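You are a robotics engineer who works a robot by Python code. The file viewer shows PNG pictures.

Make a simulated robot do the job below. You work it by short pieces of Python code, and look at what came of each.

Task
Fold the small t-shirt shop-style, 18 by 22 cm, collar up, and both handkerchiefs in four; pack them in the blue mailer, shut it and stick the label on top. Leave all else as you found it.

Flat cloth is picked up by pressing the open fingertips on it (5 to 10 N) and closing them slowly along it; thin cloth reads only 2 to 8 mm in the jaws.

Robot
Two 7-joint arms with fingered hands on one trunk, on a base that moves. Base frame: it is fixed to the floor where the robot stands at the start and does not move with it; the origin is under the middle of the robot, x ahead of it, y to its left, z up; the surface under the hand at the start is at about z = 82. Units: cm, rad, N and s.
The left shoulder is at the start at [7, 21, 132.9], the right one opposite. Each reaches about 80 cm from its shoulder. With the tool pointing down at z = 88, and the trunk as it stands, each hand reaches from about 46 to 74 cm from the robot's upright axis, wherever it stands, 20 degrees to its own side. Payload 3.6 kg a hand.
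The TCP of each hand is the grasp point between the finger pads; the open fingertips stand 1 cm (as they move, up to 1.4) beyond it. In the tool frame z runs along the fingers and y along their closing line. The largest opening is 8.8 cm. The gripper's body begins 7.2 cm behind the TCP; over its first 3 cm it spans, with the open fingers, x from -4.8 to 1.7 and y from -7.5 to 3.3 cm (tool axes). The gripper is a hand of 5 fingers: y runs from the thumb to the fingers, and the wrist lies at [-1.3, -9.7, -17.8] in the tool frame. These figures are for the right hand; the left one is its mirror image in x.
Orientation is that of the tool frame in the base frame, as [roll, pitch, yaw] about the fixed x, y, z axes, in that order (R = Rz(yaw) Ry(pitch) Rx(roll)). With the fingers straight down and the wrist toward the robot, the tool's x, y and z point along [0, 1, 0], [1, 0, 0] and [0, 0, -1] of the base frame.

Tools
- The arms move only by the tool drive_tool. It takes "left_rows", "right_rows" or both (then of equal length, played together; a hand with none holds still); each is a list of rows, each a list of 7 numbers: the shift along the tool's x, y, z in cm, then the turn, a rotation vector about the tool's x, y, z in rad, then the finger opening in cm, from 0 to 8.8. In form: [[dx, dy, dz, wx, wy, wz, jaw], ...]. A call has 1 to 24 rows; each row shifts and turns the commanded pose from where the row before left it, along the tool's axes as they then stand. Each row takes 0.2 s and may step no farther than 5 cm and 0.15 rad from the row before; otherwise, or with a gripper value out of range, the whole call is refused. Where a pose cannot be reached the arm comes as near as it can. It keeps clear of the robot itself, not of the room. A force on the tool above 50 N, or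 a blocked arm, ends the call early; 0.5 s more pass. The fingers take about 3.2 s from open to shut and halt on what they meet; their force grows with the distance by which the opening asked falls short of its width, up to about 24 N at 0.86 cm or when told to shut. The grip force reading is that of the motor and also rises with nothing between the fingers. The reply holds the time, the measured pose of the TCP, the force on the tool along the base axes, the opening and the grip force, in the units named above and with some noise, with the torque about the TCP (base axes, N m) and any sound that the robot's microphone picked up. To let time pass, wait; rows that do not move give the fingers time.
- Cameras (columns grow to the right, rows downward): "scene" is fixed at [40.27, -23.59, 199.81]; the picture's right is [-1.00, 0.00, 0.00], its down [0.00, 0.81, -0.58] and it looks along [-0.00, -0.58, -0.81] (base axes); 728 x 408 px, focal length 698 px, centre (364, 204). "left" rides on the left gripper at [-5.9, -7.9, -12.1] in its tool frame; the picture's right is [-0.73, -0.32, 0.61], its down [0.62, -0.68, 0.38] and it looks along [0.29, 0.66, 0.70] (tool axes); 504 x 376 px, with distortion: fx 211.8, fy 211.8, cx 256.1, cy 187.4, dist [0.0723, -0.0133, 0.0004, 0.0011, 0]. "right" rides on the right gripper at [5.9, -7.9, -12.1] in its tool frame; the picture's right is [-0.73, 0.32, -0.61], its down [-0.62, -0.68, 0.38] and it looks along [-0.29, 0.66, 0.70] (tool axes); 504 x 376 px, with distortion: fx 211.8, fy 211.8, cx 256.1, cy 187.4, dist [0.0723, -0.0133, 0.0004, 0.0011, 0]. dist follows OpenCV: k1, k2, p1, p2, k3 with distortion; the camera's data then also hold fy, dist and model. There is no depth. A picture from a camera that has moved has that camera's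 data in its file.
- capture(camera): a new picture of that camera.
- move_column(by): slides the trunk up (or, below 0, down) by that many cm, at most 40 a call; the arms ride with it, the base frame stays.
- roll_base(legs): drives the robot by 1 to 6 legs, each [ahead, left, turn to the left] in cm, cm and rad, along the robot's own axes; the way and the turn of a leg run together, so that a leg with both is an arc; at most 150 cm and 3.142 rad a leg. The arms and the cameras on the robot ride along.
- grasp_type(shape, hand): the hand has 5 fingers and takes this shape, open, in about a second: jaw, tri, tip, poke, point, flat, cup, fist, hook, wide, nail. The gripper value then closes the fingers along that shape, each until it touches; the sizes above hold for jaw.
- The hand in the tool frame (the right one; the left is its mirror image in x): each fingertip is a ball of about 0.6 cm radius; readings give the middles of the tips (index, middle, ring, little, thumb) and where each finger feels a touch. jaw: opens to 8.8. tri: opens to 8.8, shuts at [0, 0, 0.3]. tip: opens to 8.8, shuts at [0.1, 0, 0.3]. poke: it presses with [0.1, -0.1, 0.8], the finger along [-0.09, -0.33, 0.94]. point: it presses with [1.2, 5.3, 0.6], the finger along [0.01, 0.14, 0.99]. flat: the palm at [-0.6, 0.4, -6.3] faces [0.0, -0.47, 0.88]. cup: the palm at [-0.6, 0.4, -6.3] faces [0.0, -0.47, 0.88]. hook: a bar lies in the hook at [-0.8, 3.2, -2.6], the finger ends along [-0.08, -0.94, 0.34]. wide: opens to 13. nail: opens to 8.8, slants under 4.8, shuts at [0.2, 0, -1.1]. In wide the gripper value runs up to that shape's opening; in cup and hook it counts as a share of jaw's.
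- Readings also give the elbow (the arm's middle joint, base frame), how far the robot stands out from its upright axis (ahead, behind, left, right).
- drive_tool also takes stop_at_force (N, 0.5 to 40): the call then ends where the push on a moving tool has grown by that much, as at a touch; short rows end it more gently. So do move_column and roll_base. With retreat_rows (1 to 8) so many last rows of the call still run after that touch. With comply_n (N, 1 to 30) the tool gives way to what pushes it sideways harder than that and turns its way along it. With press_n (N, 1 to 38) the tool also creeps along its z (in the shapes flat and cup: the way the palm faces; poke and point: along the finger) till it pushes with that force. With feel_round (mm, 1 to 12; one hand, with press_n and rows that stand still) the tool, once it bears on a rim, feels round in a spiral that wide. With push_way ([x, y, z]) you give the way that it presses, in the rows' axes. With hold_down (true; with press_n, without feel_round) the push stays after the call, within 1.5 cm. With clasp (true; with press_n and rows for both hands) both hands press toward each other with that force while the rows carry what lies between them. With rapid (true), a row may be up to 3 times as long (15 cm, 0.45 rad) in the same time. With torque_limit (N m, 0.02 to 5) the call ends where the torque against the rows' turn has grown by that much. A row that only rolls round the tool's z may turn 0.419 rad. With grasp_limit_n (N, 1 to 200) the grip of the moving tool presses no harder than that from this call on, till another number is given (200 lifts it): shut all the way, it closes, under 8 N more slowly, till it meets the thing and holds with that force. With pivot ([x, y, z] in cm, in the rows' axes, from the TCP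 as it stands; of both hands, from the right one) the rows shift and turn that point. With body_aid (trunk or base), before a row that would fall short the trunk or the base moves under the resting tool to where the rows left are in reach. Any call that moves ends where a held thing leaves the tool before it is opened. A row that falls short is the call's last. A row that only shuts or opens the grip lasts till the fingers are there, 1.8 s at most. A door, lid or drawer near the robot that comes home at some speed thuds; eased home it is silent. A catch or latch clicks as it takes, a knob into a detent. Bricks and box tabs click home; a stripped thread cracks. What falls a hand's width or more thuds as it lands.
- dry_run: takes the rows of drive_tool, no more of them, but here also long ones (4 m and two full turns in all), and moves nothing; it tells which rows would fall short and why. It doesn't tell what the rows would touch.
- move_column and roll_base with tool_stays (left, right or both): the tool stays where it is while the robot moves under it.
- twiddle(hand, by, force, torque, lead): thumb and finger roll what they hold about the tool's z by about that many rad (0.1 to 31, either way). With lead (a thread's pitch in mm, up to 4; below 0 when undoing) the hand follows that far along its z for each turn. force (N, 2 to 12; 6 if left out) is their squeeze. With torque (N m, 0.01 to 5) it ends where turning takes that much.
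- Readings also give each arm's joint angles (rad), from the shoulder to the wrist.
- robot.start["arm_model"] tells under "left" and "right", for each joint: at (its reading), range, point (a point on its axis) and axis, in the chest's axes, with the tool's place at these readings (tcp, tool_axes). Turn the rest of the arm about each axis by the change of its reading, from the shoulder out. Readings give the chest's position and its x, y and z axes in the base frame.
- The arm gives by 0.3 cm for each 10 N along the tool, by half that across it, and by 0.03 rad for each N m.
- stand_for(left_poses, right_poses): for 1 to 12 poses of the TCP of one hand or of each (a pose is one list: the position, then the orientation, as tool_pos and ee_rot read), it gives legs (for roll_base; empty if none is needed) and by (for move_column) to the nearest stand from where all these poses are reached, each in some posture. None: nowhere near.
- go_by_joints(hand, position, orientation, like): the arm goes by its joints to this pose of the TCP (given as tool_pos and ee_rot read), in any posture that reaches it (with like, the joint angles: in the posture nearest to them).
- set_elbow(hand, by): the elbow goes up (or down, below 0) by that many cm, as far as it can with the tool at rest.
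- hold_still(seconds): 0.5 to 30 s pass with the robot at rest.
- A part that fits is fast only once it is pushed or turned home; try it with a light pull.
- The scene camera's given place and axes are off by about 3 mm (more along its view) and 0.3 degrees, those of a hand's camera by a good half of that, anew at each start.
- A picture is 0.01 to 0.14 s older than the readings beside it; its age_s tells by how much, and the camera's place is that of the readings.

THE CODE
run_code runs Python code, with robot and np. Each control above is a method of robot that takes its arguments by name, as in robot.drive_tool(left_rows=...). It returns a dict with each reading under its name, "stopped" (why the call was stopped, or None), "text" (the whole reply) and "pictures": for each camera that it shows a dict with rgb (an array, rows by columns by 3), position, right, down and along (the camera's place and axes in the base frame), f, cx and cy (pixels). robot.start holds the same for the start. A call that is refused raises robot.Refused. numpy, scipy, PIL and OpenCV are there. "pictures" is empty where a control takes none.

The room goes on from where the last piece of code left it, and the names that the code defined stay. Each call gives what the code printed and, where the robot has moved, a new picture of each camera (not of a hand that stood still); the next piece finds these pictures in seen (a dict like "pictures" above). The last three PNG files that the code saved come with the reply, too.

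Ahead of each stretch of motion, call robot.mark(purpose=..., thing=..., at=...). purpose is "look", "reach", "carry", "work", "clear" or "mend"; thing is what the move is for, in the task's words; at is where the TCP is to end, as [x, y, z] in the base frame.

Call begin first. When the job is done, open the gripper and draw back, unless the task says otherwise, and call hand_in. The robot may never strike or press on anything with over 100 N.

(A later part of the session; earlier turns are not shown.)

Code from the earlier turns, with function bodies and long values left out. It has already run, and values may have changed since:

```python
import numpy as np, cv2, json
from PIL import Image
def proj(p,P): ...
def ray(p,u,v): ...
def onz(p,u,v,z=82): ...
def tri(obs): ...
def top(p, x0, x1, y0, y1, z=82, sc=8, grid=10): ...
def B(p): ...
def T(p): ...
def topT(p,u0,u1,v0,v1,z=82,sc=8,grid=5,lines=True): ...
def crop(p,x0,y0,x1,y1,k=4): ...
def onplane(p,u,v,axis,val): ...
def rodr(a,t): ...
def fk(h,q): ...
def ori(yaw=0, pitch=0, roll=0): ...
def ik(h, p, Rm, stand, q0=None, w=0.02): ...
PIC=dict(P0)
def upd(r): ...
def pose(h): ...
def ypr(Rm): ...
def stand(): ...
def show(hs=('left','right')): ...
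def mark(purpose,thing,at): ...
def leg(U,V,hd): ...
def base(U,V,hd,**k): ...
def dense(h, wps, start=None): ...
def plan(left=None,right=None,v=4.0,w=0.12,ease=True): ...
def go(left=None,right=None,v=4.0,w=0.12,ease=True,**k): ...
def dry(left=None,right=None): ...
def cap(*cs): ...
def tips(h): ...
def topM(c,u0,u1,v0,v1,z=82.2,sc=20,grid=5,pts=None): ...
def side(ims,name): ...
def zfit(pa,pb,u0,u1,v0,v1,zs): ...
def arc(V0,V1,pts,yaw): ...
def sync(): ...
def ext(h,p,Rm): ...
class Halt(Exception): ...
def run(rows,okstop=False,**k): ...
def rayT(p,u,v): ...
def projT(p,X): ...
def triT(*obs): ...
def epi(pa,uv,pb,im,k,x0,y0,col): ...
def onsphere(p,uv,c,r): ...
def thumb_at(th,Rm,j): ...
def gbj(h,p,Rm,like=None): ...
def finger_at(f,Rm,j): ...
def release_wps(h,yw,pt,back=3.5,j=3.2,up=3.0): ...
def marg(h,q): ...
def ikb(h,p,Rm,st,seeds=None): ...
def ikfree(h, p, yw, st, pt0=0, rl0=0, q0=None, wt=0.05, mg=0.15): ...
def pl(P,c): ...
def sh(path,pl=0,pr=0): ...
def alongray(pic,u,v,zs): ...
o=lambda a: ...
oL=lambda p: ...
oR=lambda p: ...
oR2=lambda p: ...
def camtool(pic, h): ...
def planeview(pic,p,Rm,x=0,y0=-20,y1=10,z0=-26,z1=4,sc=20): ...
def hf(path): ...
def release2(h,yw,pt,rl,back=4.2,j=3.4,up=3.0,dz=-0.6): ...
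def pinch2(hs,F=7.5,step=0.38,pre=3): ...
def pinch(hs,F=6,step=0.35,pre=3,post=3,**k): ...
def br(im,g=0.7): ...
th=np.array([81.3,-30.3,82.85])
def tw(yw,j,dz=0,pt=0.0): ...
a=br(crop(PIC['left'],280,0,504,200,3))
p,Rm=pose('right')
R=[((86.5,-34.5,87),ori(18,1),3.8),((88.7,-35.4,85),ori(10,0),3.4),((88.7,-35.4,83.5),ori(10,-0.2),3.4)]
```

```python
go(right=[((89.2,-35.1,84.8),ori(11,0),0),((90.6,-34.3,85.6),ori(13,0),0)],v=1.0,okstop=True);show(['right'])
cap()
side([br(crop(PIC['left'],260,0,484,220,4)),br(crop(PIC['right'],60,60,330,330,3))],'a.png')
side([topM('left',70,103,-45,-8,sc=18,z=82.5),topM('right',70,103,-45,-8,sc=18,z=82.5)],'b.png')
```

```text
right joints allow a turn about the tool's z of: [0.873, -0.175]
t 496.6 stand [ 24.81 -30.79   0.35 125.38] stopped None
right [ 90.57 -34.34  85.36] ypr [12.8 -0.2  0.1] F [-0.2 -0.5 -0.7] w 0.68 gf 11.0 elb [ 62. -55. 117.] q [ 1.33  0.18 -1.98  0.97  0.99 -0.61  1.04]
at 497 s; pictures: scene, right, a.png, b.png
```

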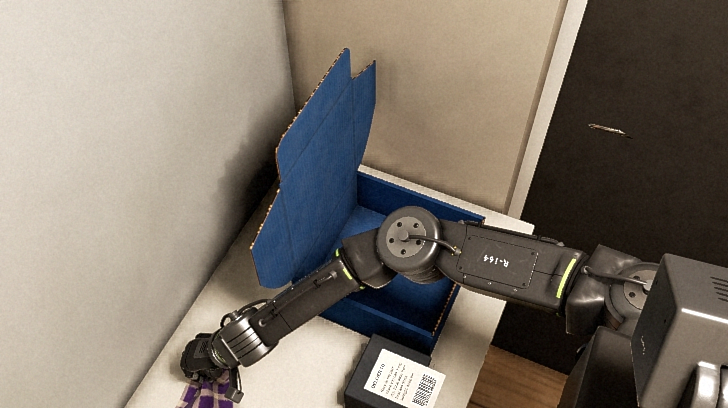

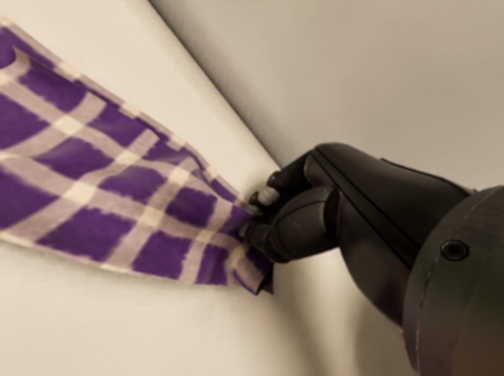

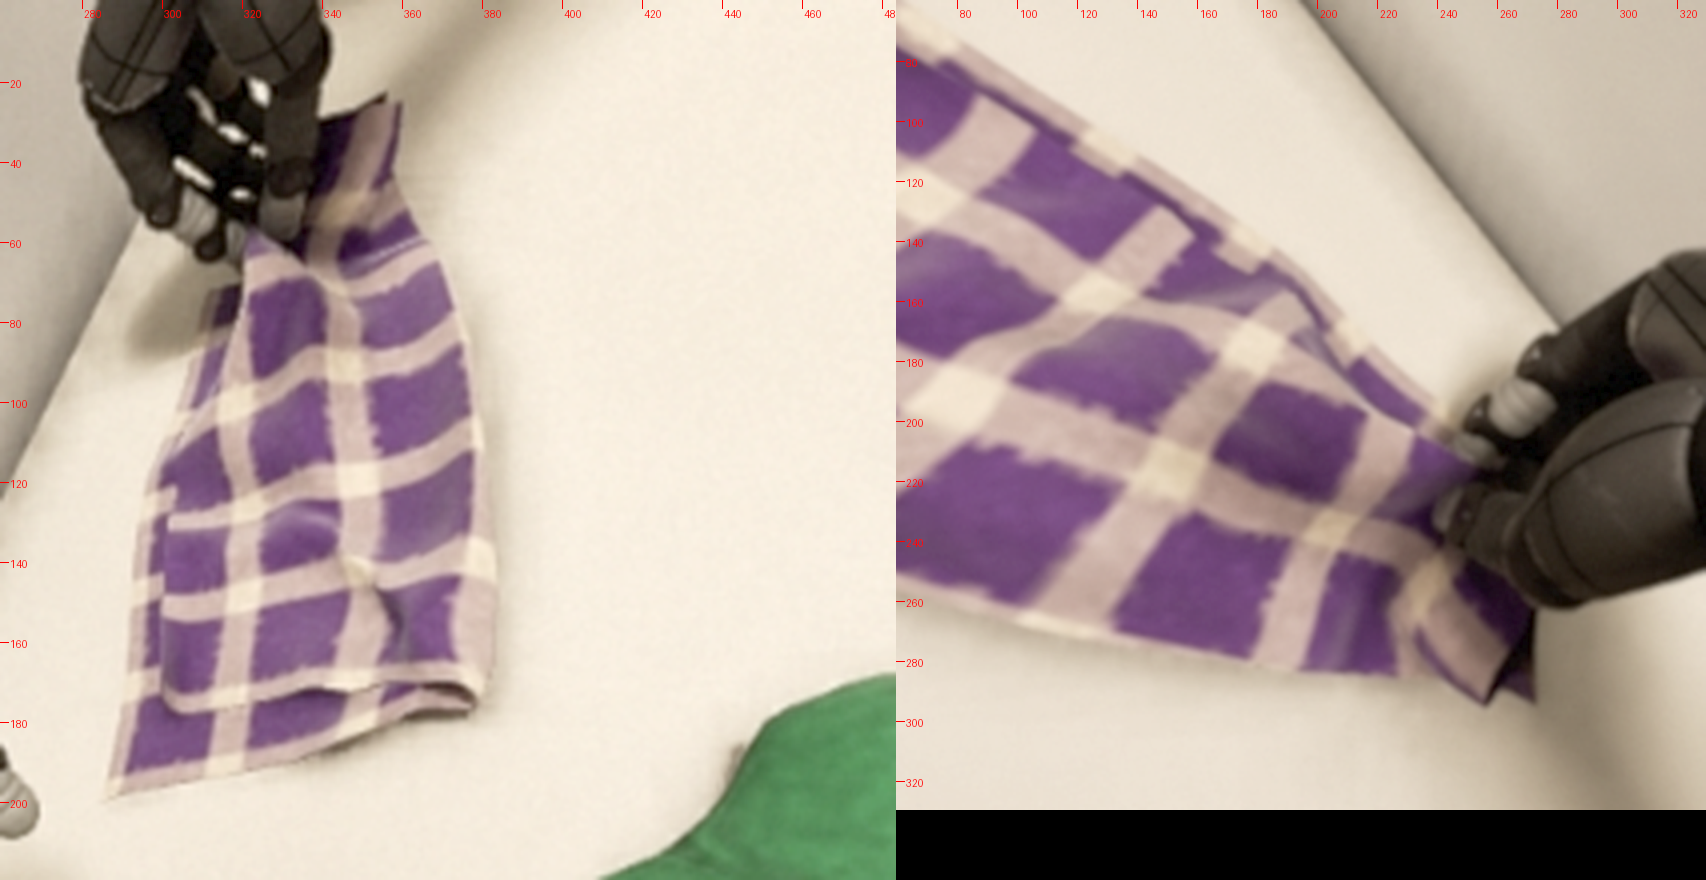

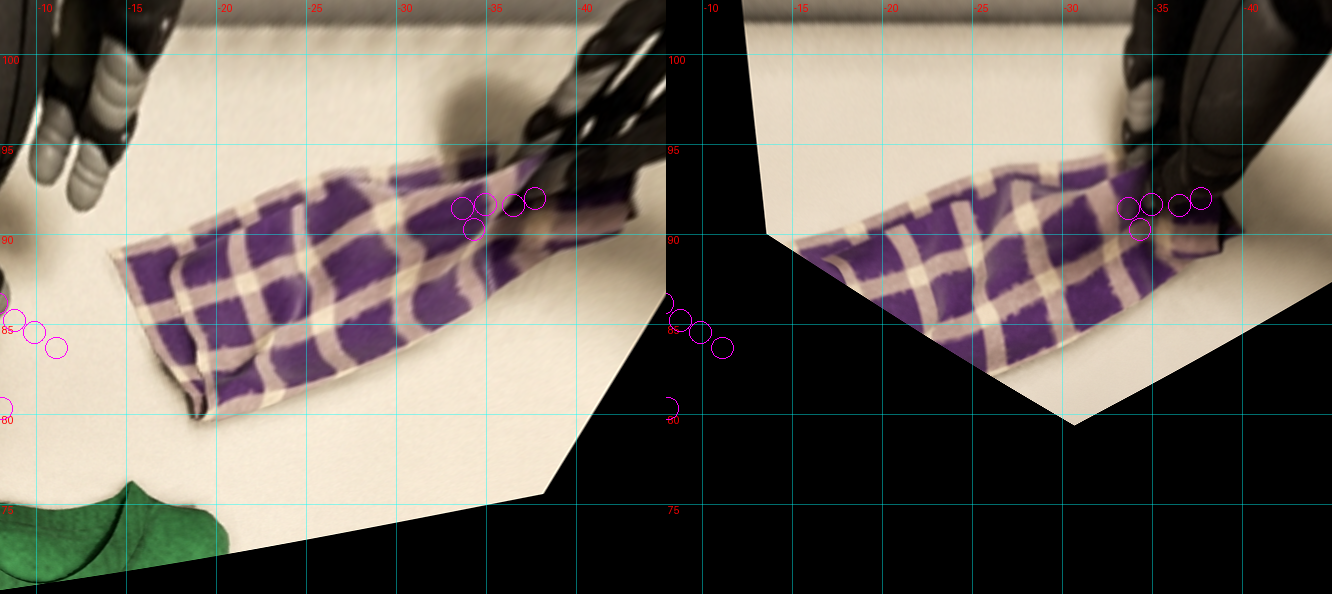

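```python
mark('mend','purple handkerchief',(86,-37.5,91))
go(right=[((89,-35.5,88.5),ori(12,2),0),((86,-37.3,91),ori(10,5),0)],v=1.6,okstop=True)
r=base(32,-30,2,tool_stays='both');show()
cap()
side([br(crop(PIC['left'],260,0,484,220,4)),br(crop(PIC['right'],60,60,330,330,3))],'a.png')
side([topM('left',70,103,-45,-8,sc=18,z=82.3),topM('right',70,103,-45,-8,sc=18,z=82.3)],'b.png')
```

```text
right joints allow a turn about the tool's z of: [1.745, -0.524]
t 500.6 stand [ 32.15 -30.02   1.89 125.29] stopped None
left [82.14 -9.54 92.02] ypr [-35.2   3.    0.1] F [-0.8 -0.6 -0.3] w 3.1 gf 0.1 elb [ 49.  12. 105.] q [ 0.4   0.79 -0.56  1.91  0.89 -1.07 -0.01]
right [ 85.95 -37.46  91.01] ypr [10.   5.1  0.1] F [ 0.3 -0.1 -0.2] w 0.68 gf 11.0 elb [ 67. -66. 121.] q [ 1.44  0.62 -1.98  1.86  0.48 -1.    1.59]
at 501 s; pictures: scene, right, a.png, b.png
```

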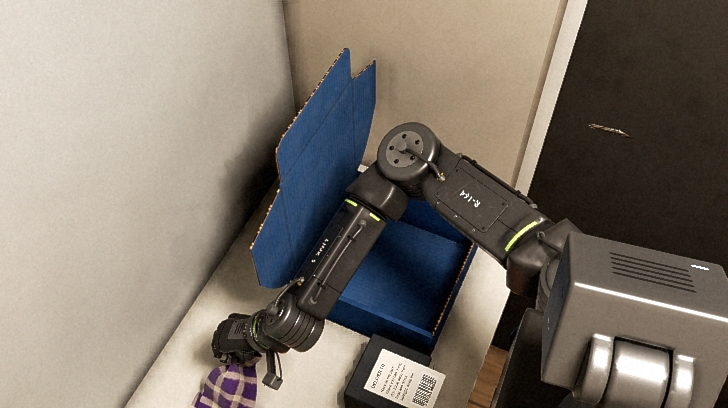

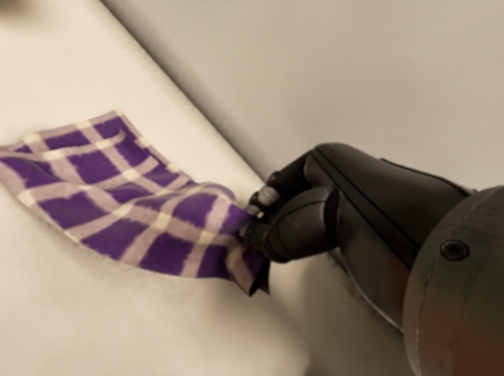

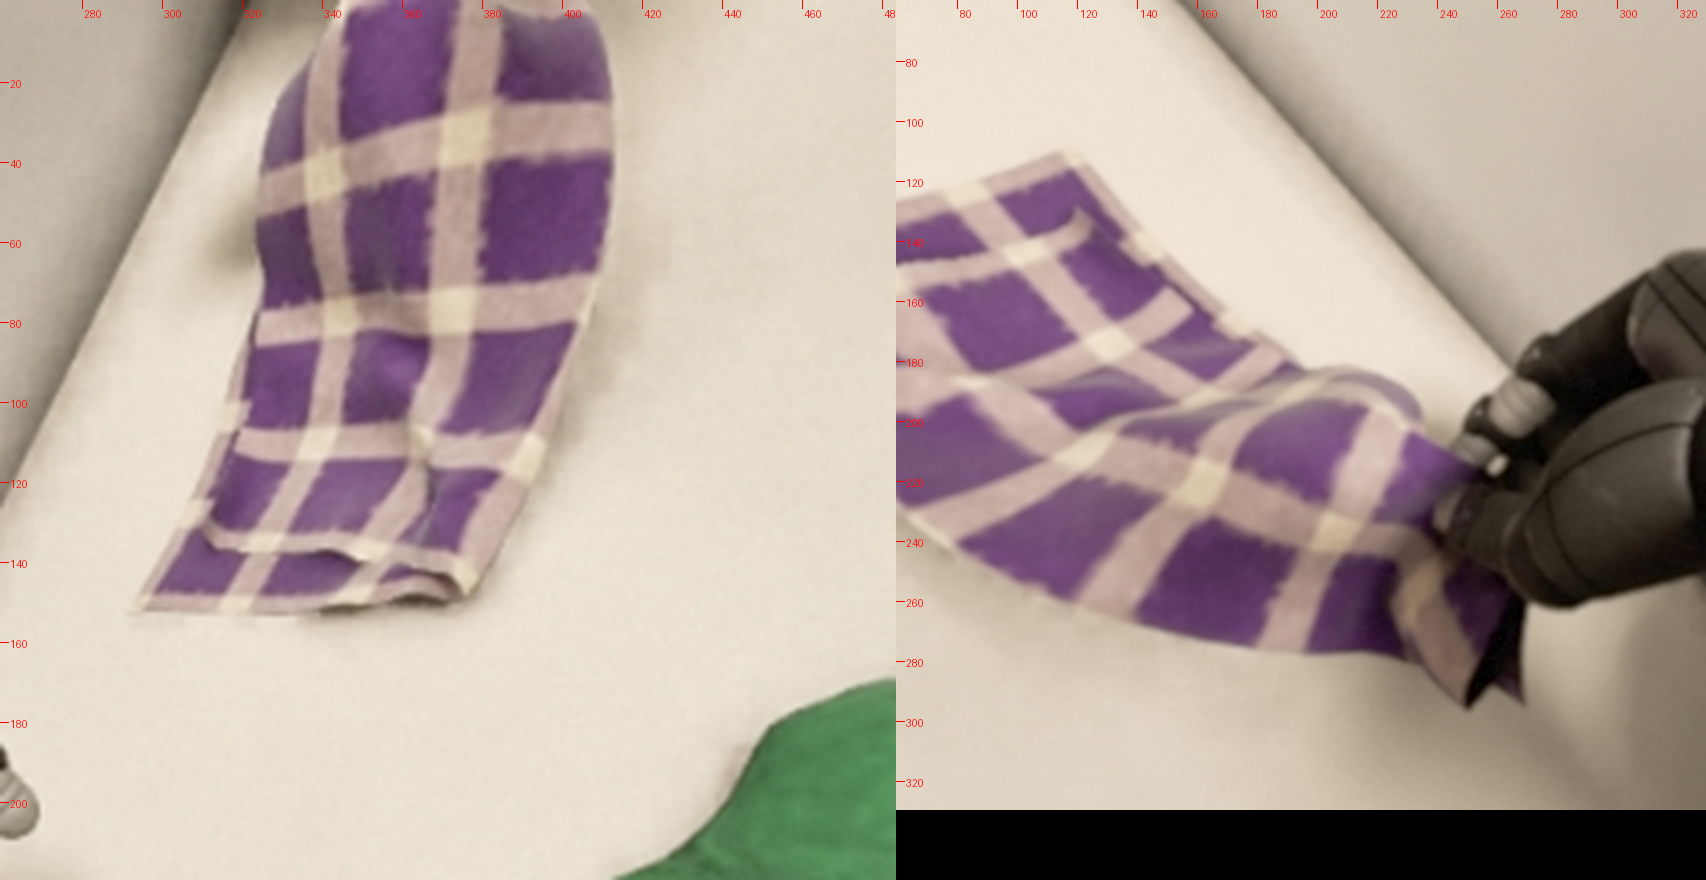

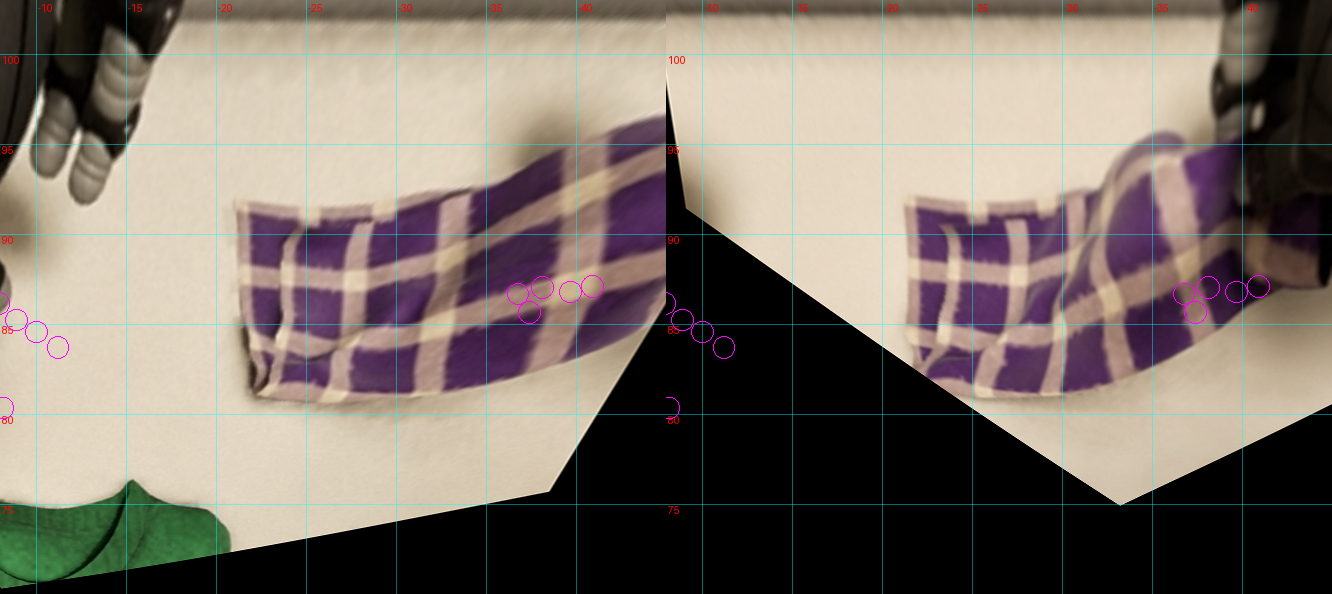

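```python
R=[((88,-33,88.5),ori(4,20),0),((85.5,-30.5,85.8),ori(0,32),0),((82,-30.2,84.6),ori(0,35),0)]
L=[((84,-10,91.5),ori(-50,6),2),((87,-11,91),ori(-70,12),0.6),((89,-13,90),ori(-85,15),0)]
dry(L,R)
go(L,R,v=2.0,w=0.13,okstop=True);show()
cap()
side([br(crop(PIC['left'],150,20,420,260,3)),br(crop(PIC['right'],60,60,330,330,3))],'a.png')
side([topM('left',70,103,-45,-5,sc=18,z=82.3),topM('right',70,103,-45,-5,sc=18,z=82.3)],'b.png')
```

```text
every row is in reach
left fingertips at the last pose, as now bent (base frame): [[74.0, -51.3, 90.3], [75.4, -51.9, 90.3], [76.6, -52.2, 90.5], [77.9, -52.6, 91.6], [76.0, -47.5, 89.2]]
right fingertips at the last pose, as now bent (base frame): [[62.5, -62.0, 84.8], [62.0, -63.3, 84.9], [60.9, -64.3, 84.8], [60.0, -65.3, 85.7], [61.4, -61.9, 84.4]]
left joints allow a turn about the tool's z of: [0.175, -2.094]|right joints allow a turn about the tool's z of: [0.873, -2.094]
t 503.0 stand [ 32.14 -30.02   1.89 125.26] stopped None
left [ 89.1  -12.97  89.97] ypr [-84.7  15.   -0.2] F [-0.4 -0.2 -0.1] w 0.0 gf 3.3 elb [ 60.   5. 108.] q [ 0.83  0.5  -0.74  1.    1.72 -1.31 -1.42]
right [ 82.01 -30.12  84.59] ypr [-0.  34.7  0. ] F [-0.5  0.3  0.1] w 0.59 gf 10.5 elb [ 59. -59. 103.] q [ 0.7   0.38 -1.63  1.69 -0.57 -1.42  1.77]
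at 503 s; pictures: scene, right, left, a.png, b.png
```

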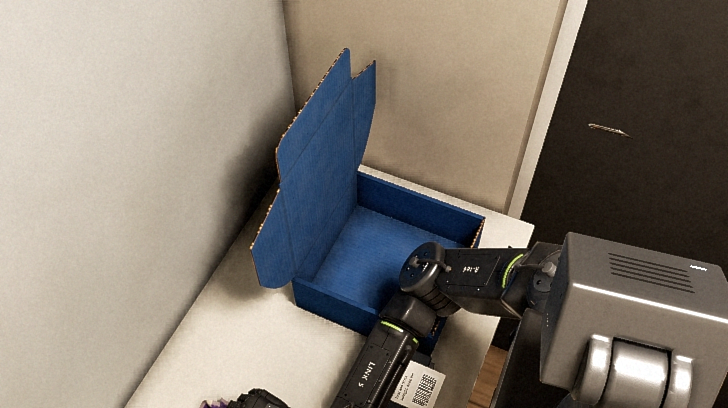

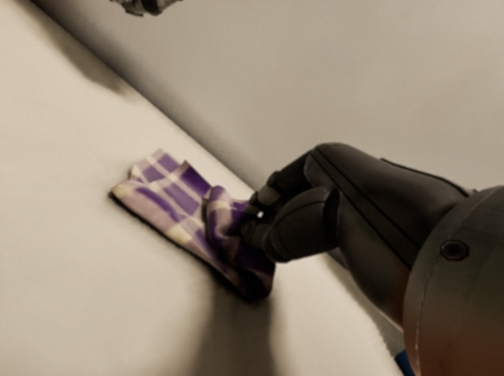

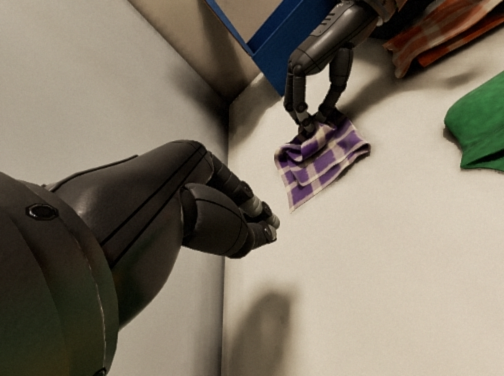

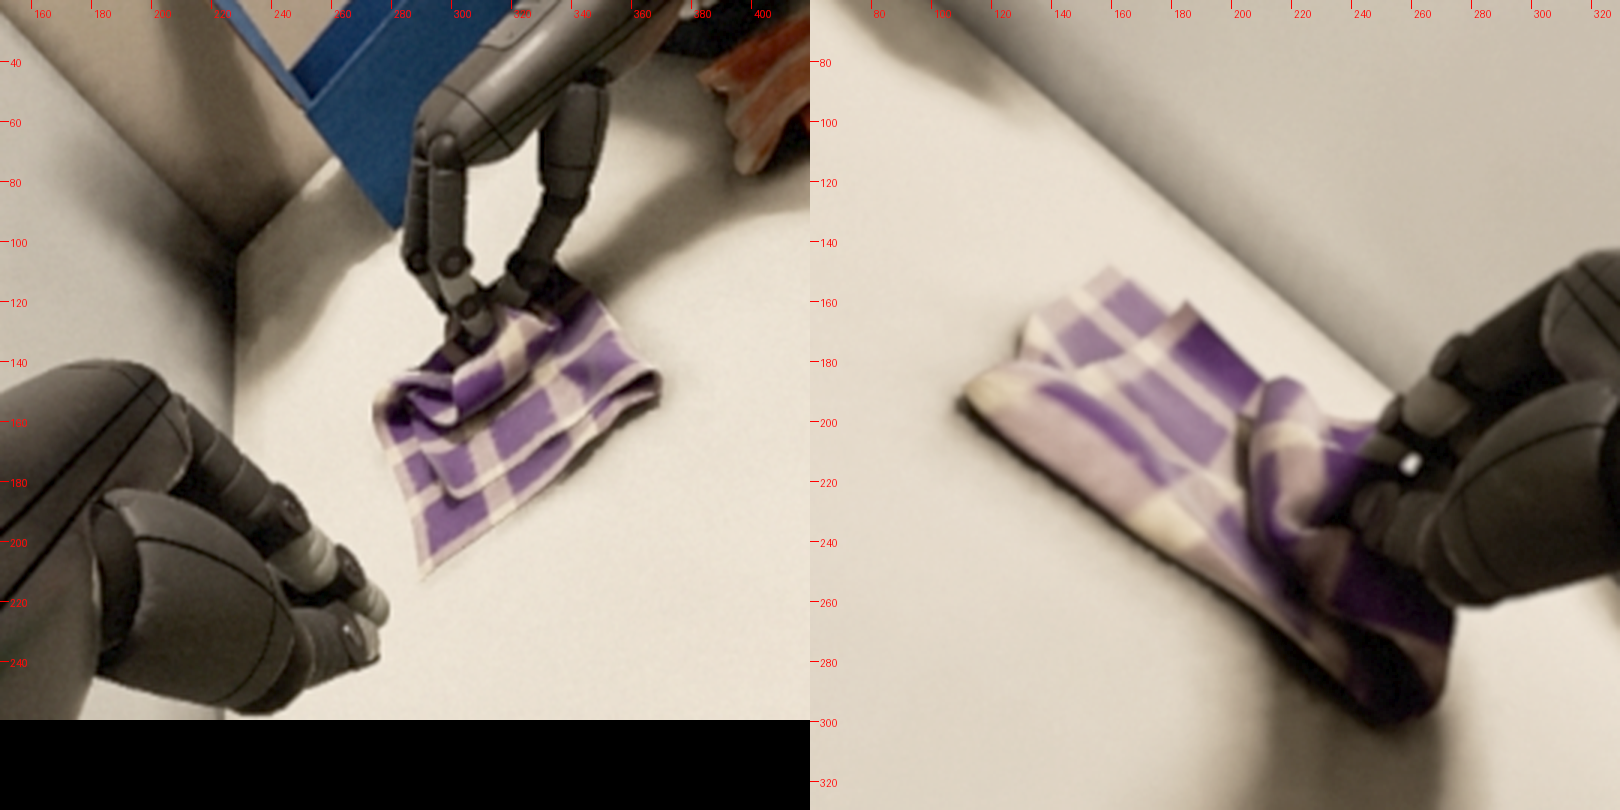

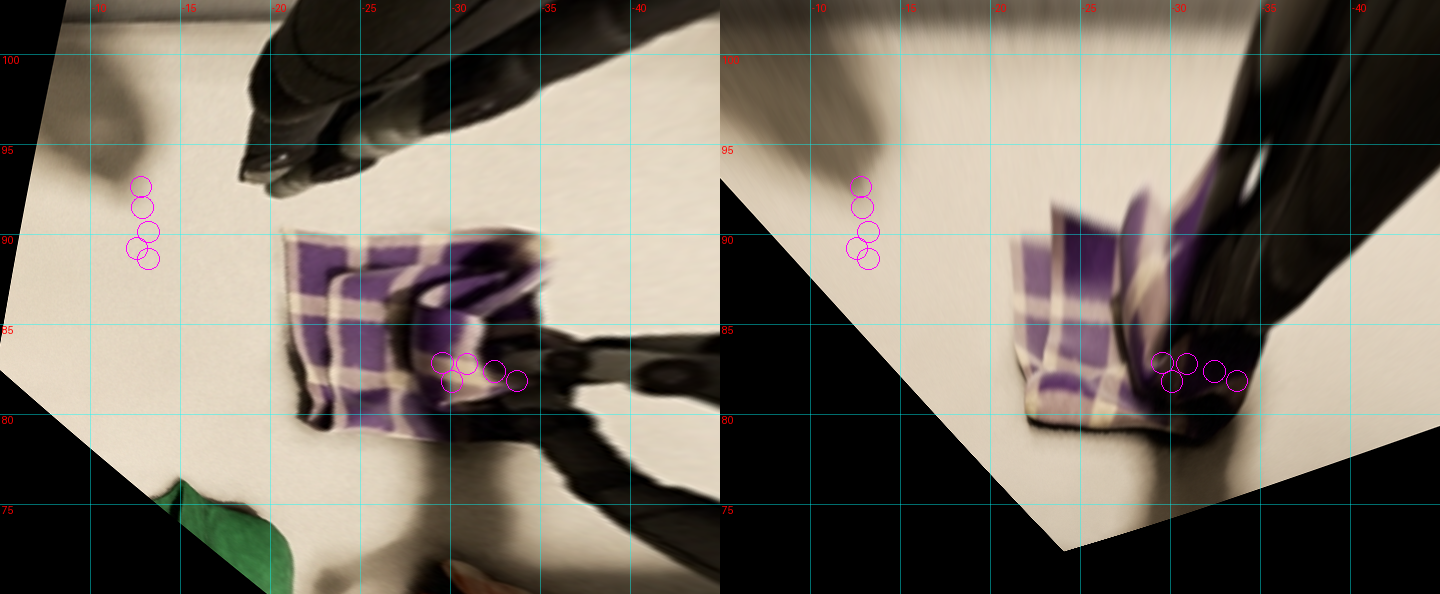

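```python
mark('mend','purple handkerchief',(84.5,-17,83.1))
R=[((83,-32,87),ori(0,28),0),((85.5,-35.3,87.5),ori(3,20),0)]
L=[((87,-18,88),ori(-85,10),0),((84.8,-23.5,85.5),ori(-85,4),0)]
dry(L,R)
go(L,R,v=2.2,okstop=True);show()
cap()
side([br(crop(PIC['left'],150,20,420,300,3)),br(crop(PIC['right'],60,60,330,330,3))],'a.png')
side([topM('left',70,103,-45,-5,sc=18,z=82.3),topM('right',70,103,-45,-5,sc=18,z=82.3)],'b.png')
```

```text
every row is in reach
left fingertips at the last pose, as now bent (base frame): [[66.3, -57.2, 85.2], [67.6, -57.8, 85.2], [68.9, -58.1, 85.5], [70.0, -58.7, 86.5], [67.0, -56.8, 85.3]]
right fingertips at the last pose, as now bent (base frame): [[63.5, -68.1, 87.5], [62.9, -69.4, 87.6], [62.0, -70.5, 87.7], [61.3, -71.6, 88.6], [62.3, -68.2, 87.4]]
left joints allow a turn about the tool's z of: [0.698, -1.745]|right joints allow a turn about the tool's z of: [0.698, -1.571]
t 505.0 stand [ 32.14 -30.02   1.89 125.26] stopped None
left [ 84.72 -23.55  85.5 ] ypr [-85.1   4.1   0.2] F [-0.9 -0.2 -0.6] w 0.0 gf 2.7 elb [ 60.   2. 106.] q [ 0.8   0.43 -1.    1.27  1.47 -1.08 -1.04]
right [ 85.55 -35.42  87.53] ypr [ 3.  20.5  0.1] F [-0.7  0.1 -0.6] w 0.59 gf 11.4 elb [ 59. -64. 105.] q [ 0.73  0.56 -1.37  1.83 -0.17 -1.22  1.44]
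at 505 s; pictures: scene, right, left, a.png, b.png
```

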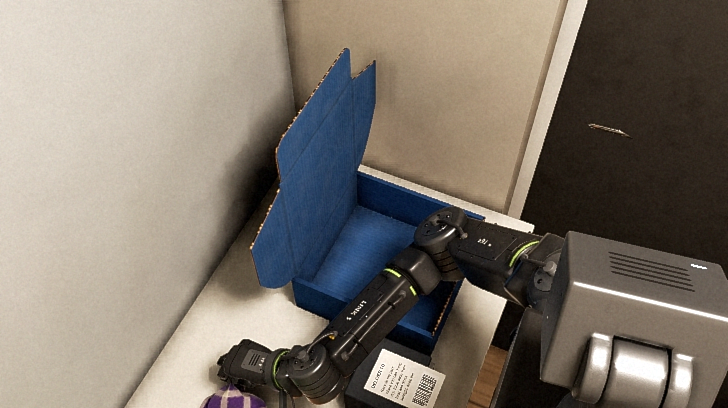

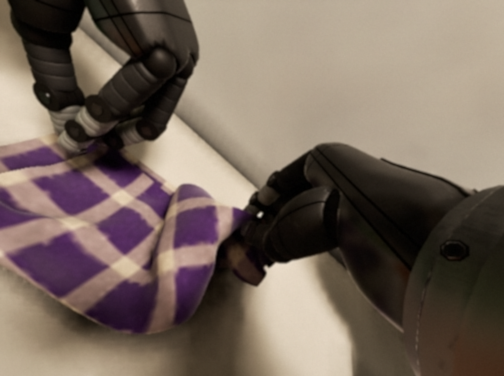

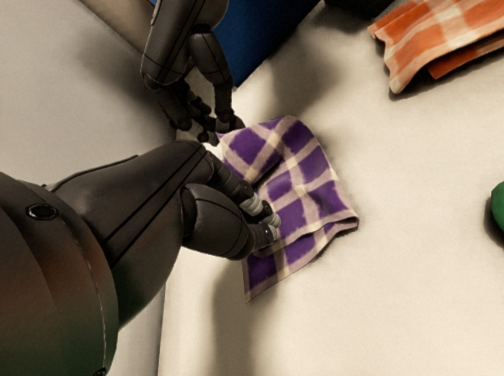

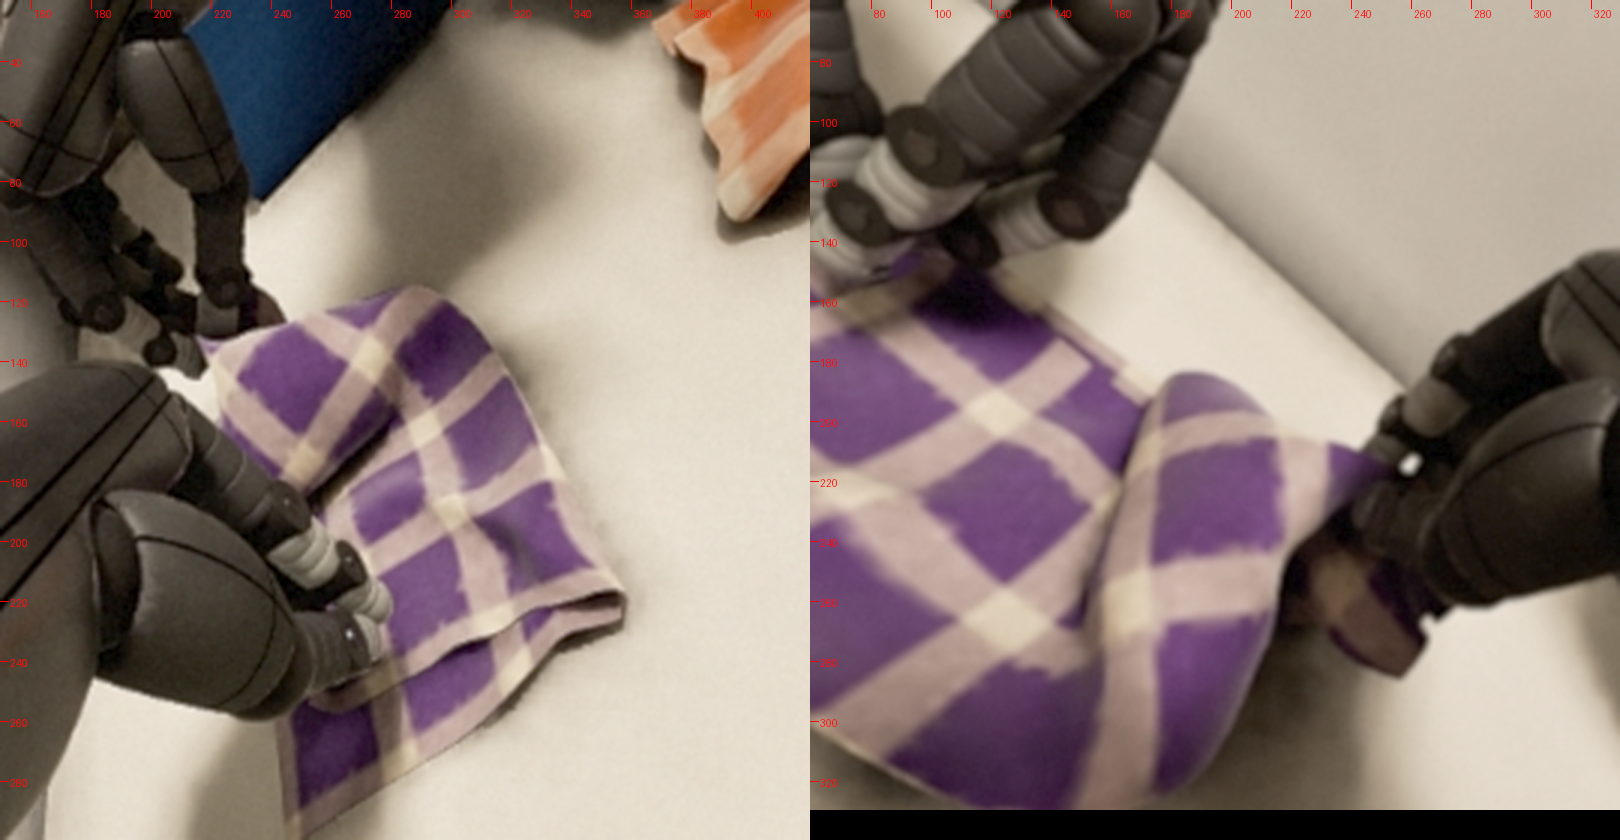

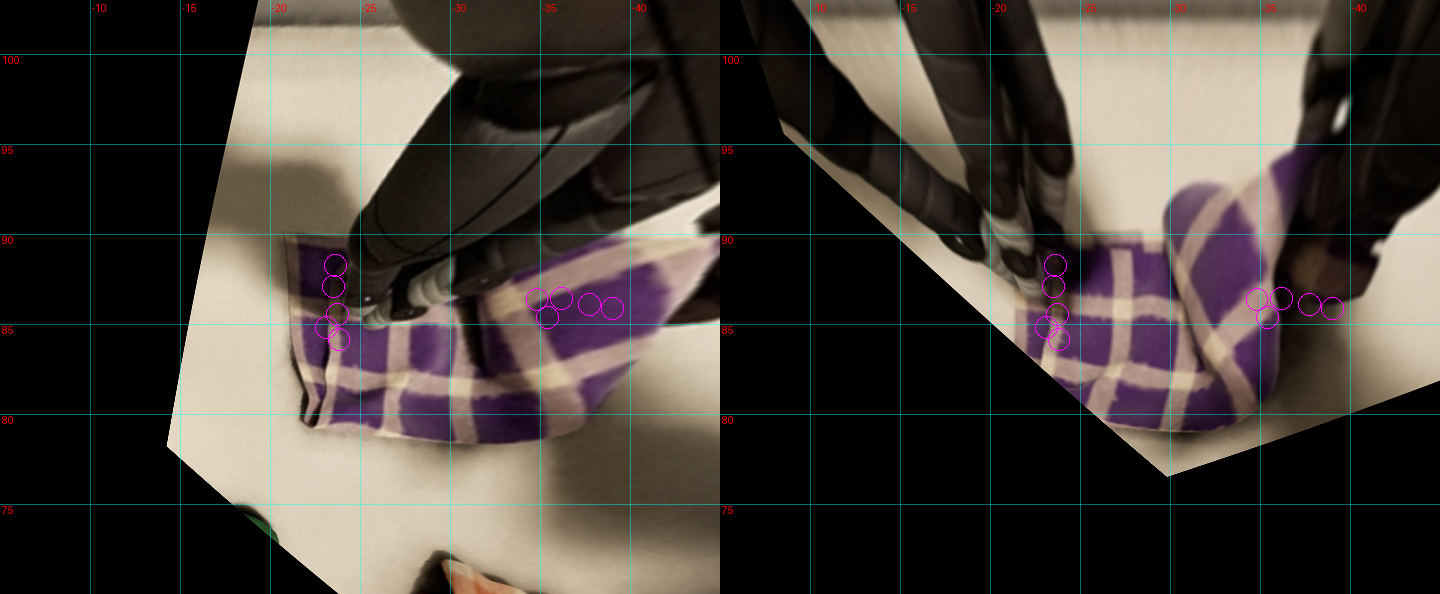

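```python
go(left=[((84.6,-25.2,83.5),ori(-87,0),0)],v=1.4,okstop=True)
r=run({'left_rows':[[0,0,0,0,0,0,0]]*2},press_n=5,okstop=True)
p,_=pose('left')
go(left=[((84.6,-18.0,p[2]),ori(-87,0),0)],v=1.2,press_n=5,okstop=True)
go(right=[((85.5,-35.7,85.0),ori(3,22),0)],v=1.2,okstop=True);show()
cap()
side([br(crop(PIC['left'],150,20,420,300,3)),br(crop(PIC['right'],0,30,330,330,3))],'a.png')
side([topM('left',70,103,-45,-5,sc=18,z=82.3),topM('right',70,103,-45,-5,sc=18,z=82.3)],'b.png')
```

```text
left joints allow a turn about the tool's z of: [0.698, -1.745]
left joints allow a turn about the tool's z of: [0.698, -1.745]
left joints allow a turn about the tool's z of: [0.698, -2.094]
right joints allow a turn about the tool's z of: [0.349, -6.109]
t 510.6 stand [ 32.14 -30.02   1.89 125.27] stopped None
left [ 84.55 -18.15  82.98] ypr [-86.8   0.1  -0. ] F [-2.1 -4.   6.5] w 0.0 gf 11.2 elb [ 59.   4. 106.] q [ 0.78  0.48 -0.99  1.2   1.48 -1.13 -1.17]
right [ 85.51 -35.79  85.02] ypr [ 2.6 21.5  0.1] F [-0.7  2.1 -0.3] w 0.59 gf 11.2 elb [ 58. -64. 104.] q [ 0.69  0.55 -1.38  1.76 -0.25 -1.16  1.49]
at 511 s; pictures: scene, right, left, a.png, b.png
```

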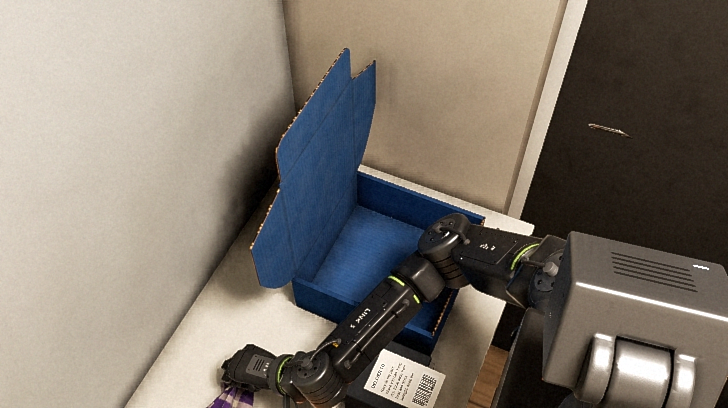

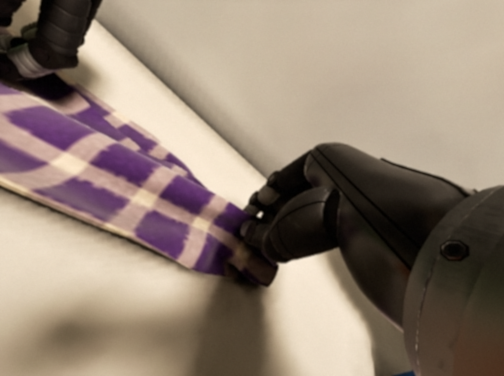

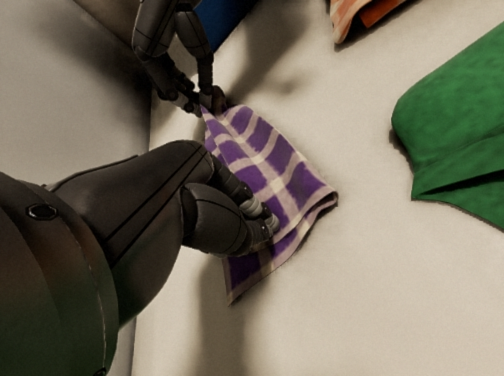

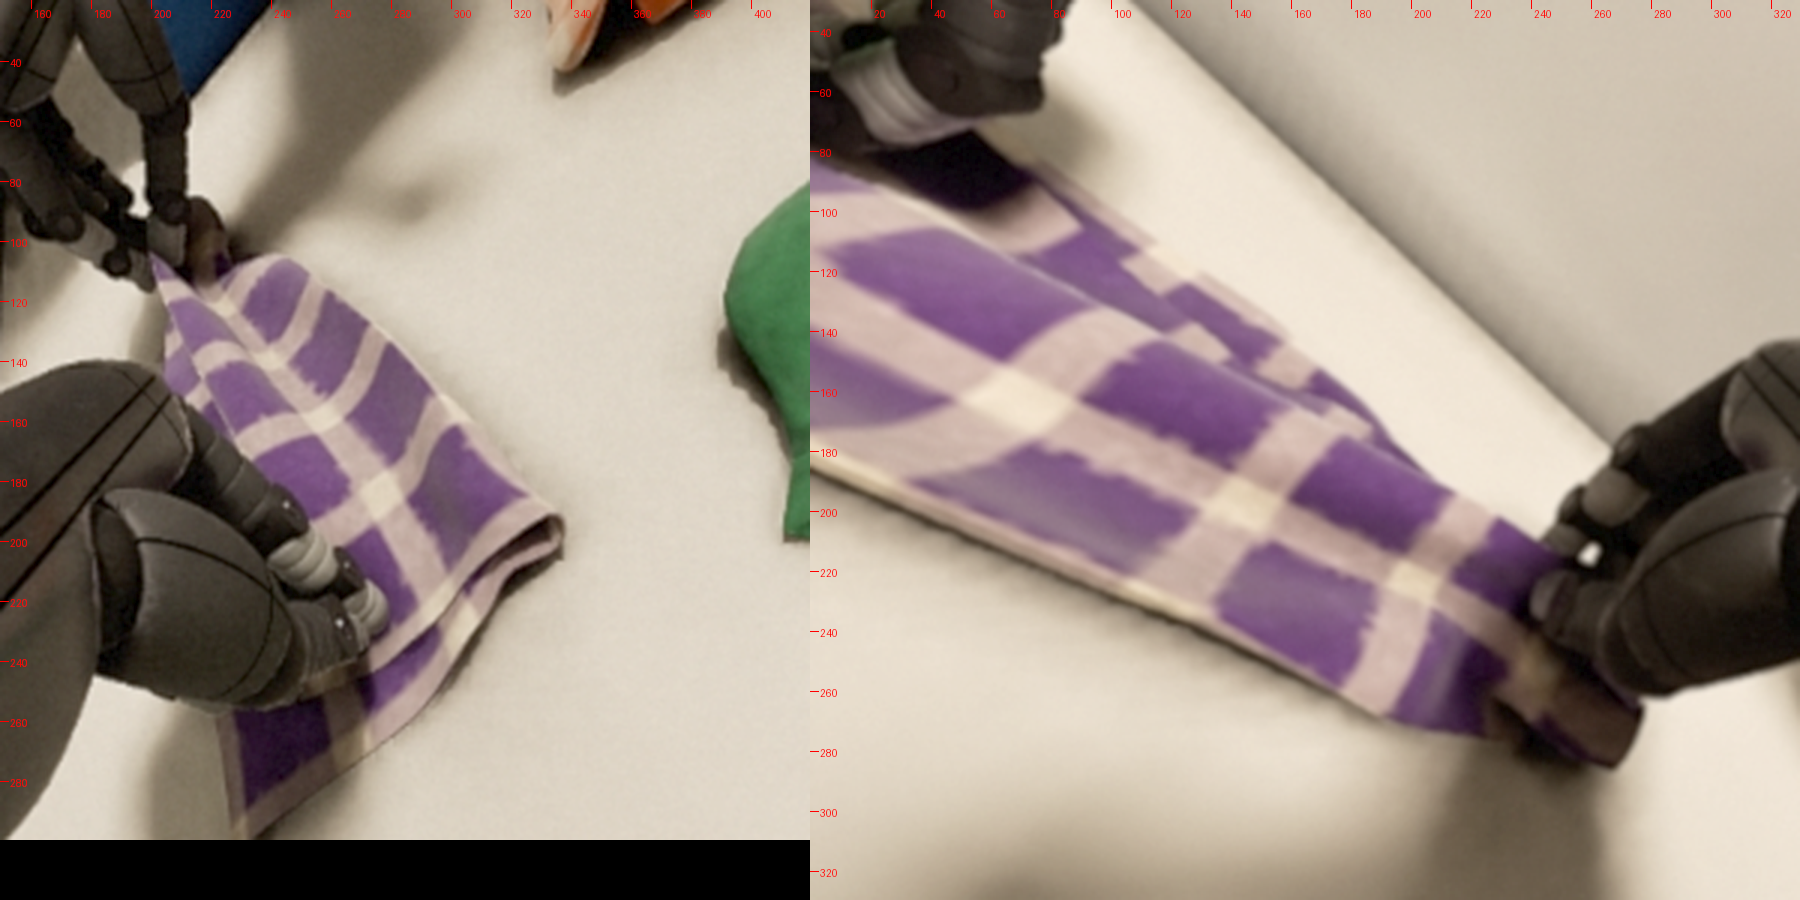

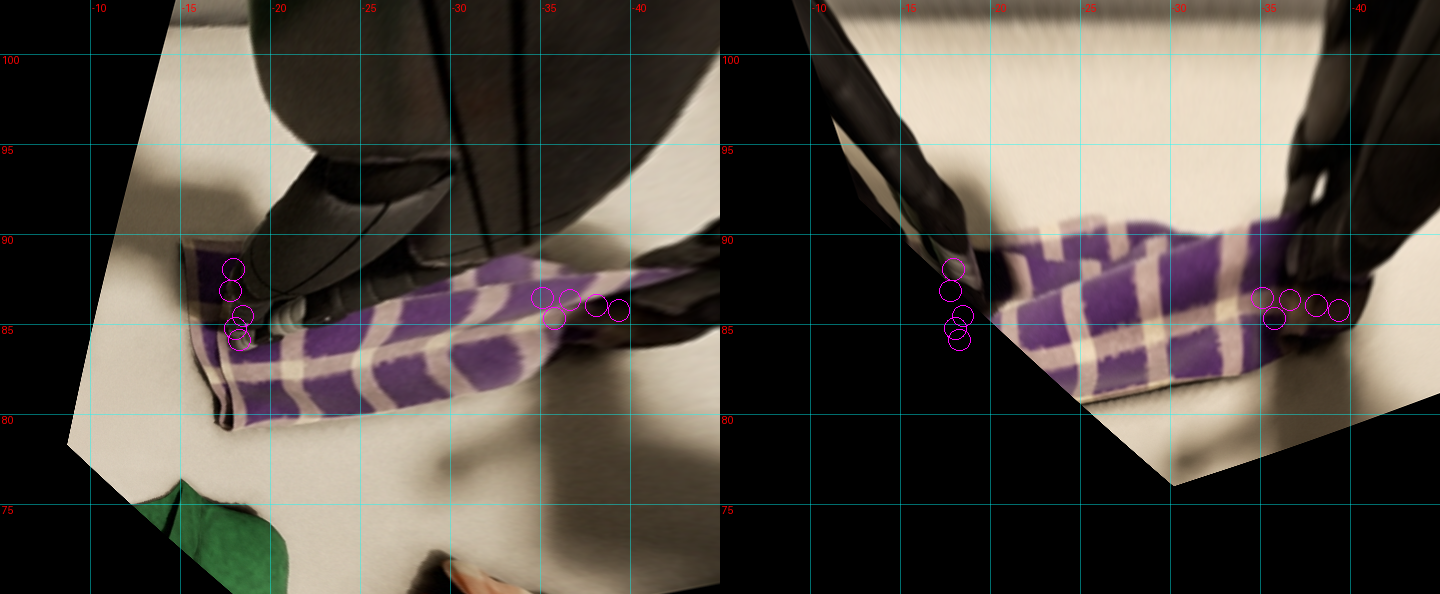

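```python
cap('scene','left','right')
show(['left','right'])
```

```text
t 510.6 stand [ 32.14 -30.02   1.89 125.27] stopped None
left [ 84.55 -18.15  82.98] ypr [-86.8   0.1  -0. ] F [-2.1 -4.   6.5] w 0.0 gf 11.2 elb [ 59.   4. 106.] q [ 0.78  0.48 -0.99  1.2   1.48 -1.13 -1.17]
right [ 85.51 -35.79  85.02] ypr [ 2.6 21.5  0.1] F [-0.7  2.1 -0.3] w 0.59 gf 11.2 elb [ 58. -64. 104.] q [ 0.69  0.55 -1.38  1.76 -0.25 -1.16  1.49]
at 511 s; pictures: none, as the robot has not moved
```

```python
Image.fromarray(PIC['scene']['rgb']).resize((1456,816),Image.LANCZOS).save('a.png')
side([br(Image.fromarray(PIC['left']['rgb']).resize((1008,752),Image.LANCZOS)),br(Image.fromarray(PIC['right']['rgb']).resize((1008,752),Image.LANCZOS))],'b.png')
side([br(topM('scene',70,100,-45,-5,82.3,20)),br(topM('right',70,100,-45,-5,82.3,20))],'c.png')
```

```text
at 511 s; pictures: a.png, c.png
```

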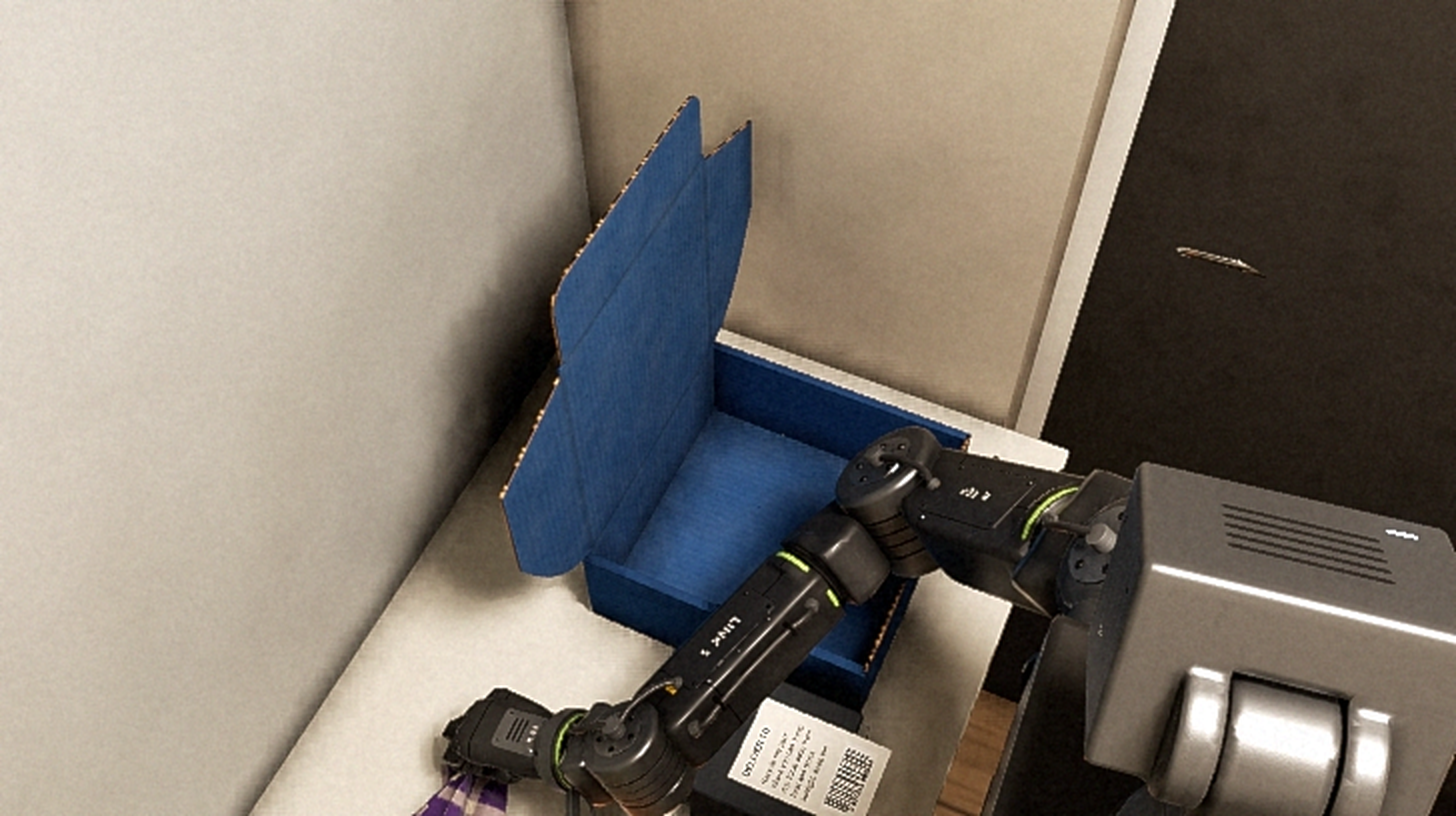

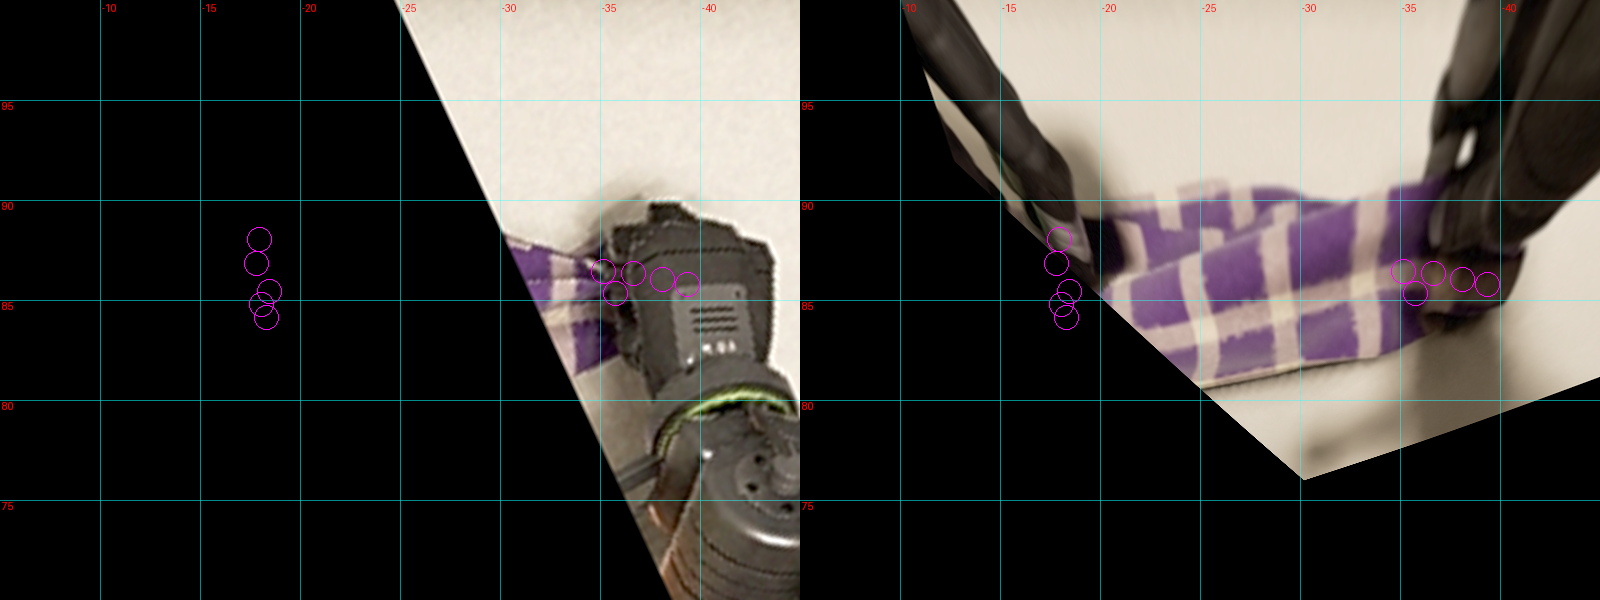

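```python
br(Image.fromarray(PIC['left']['rgb']).resize((1260,940),Image.LANCZOS)).save('l.png')
br(Image.fromarray(PIC['right']['rgb']).resize((1260,940),Image.LANCZOS)).save('r.png')
br(topM('left',70,100,-45,-5,82.3,25)).save('c.png')
```

```text
at 511 s; pictures: l.png, r.png, c.png
```

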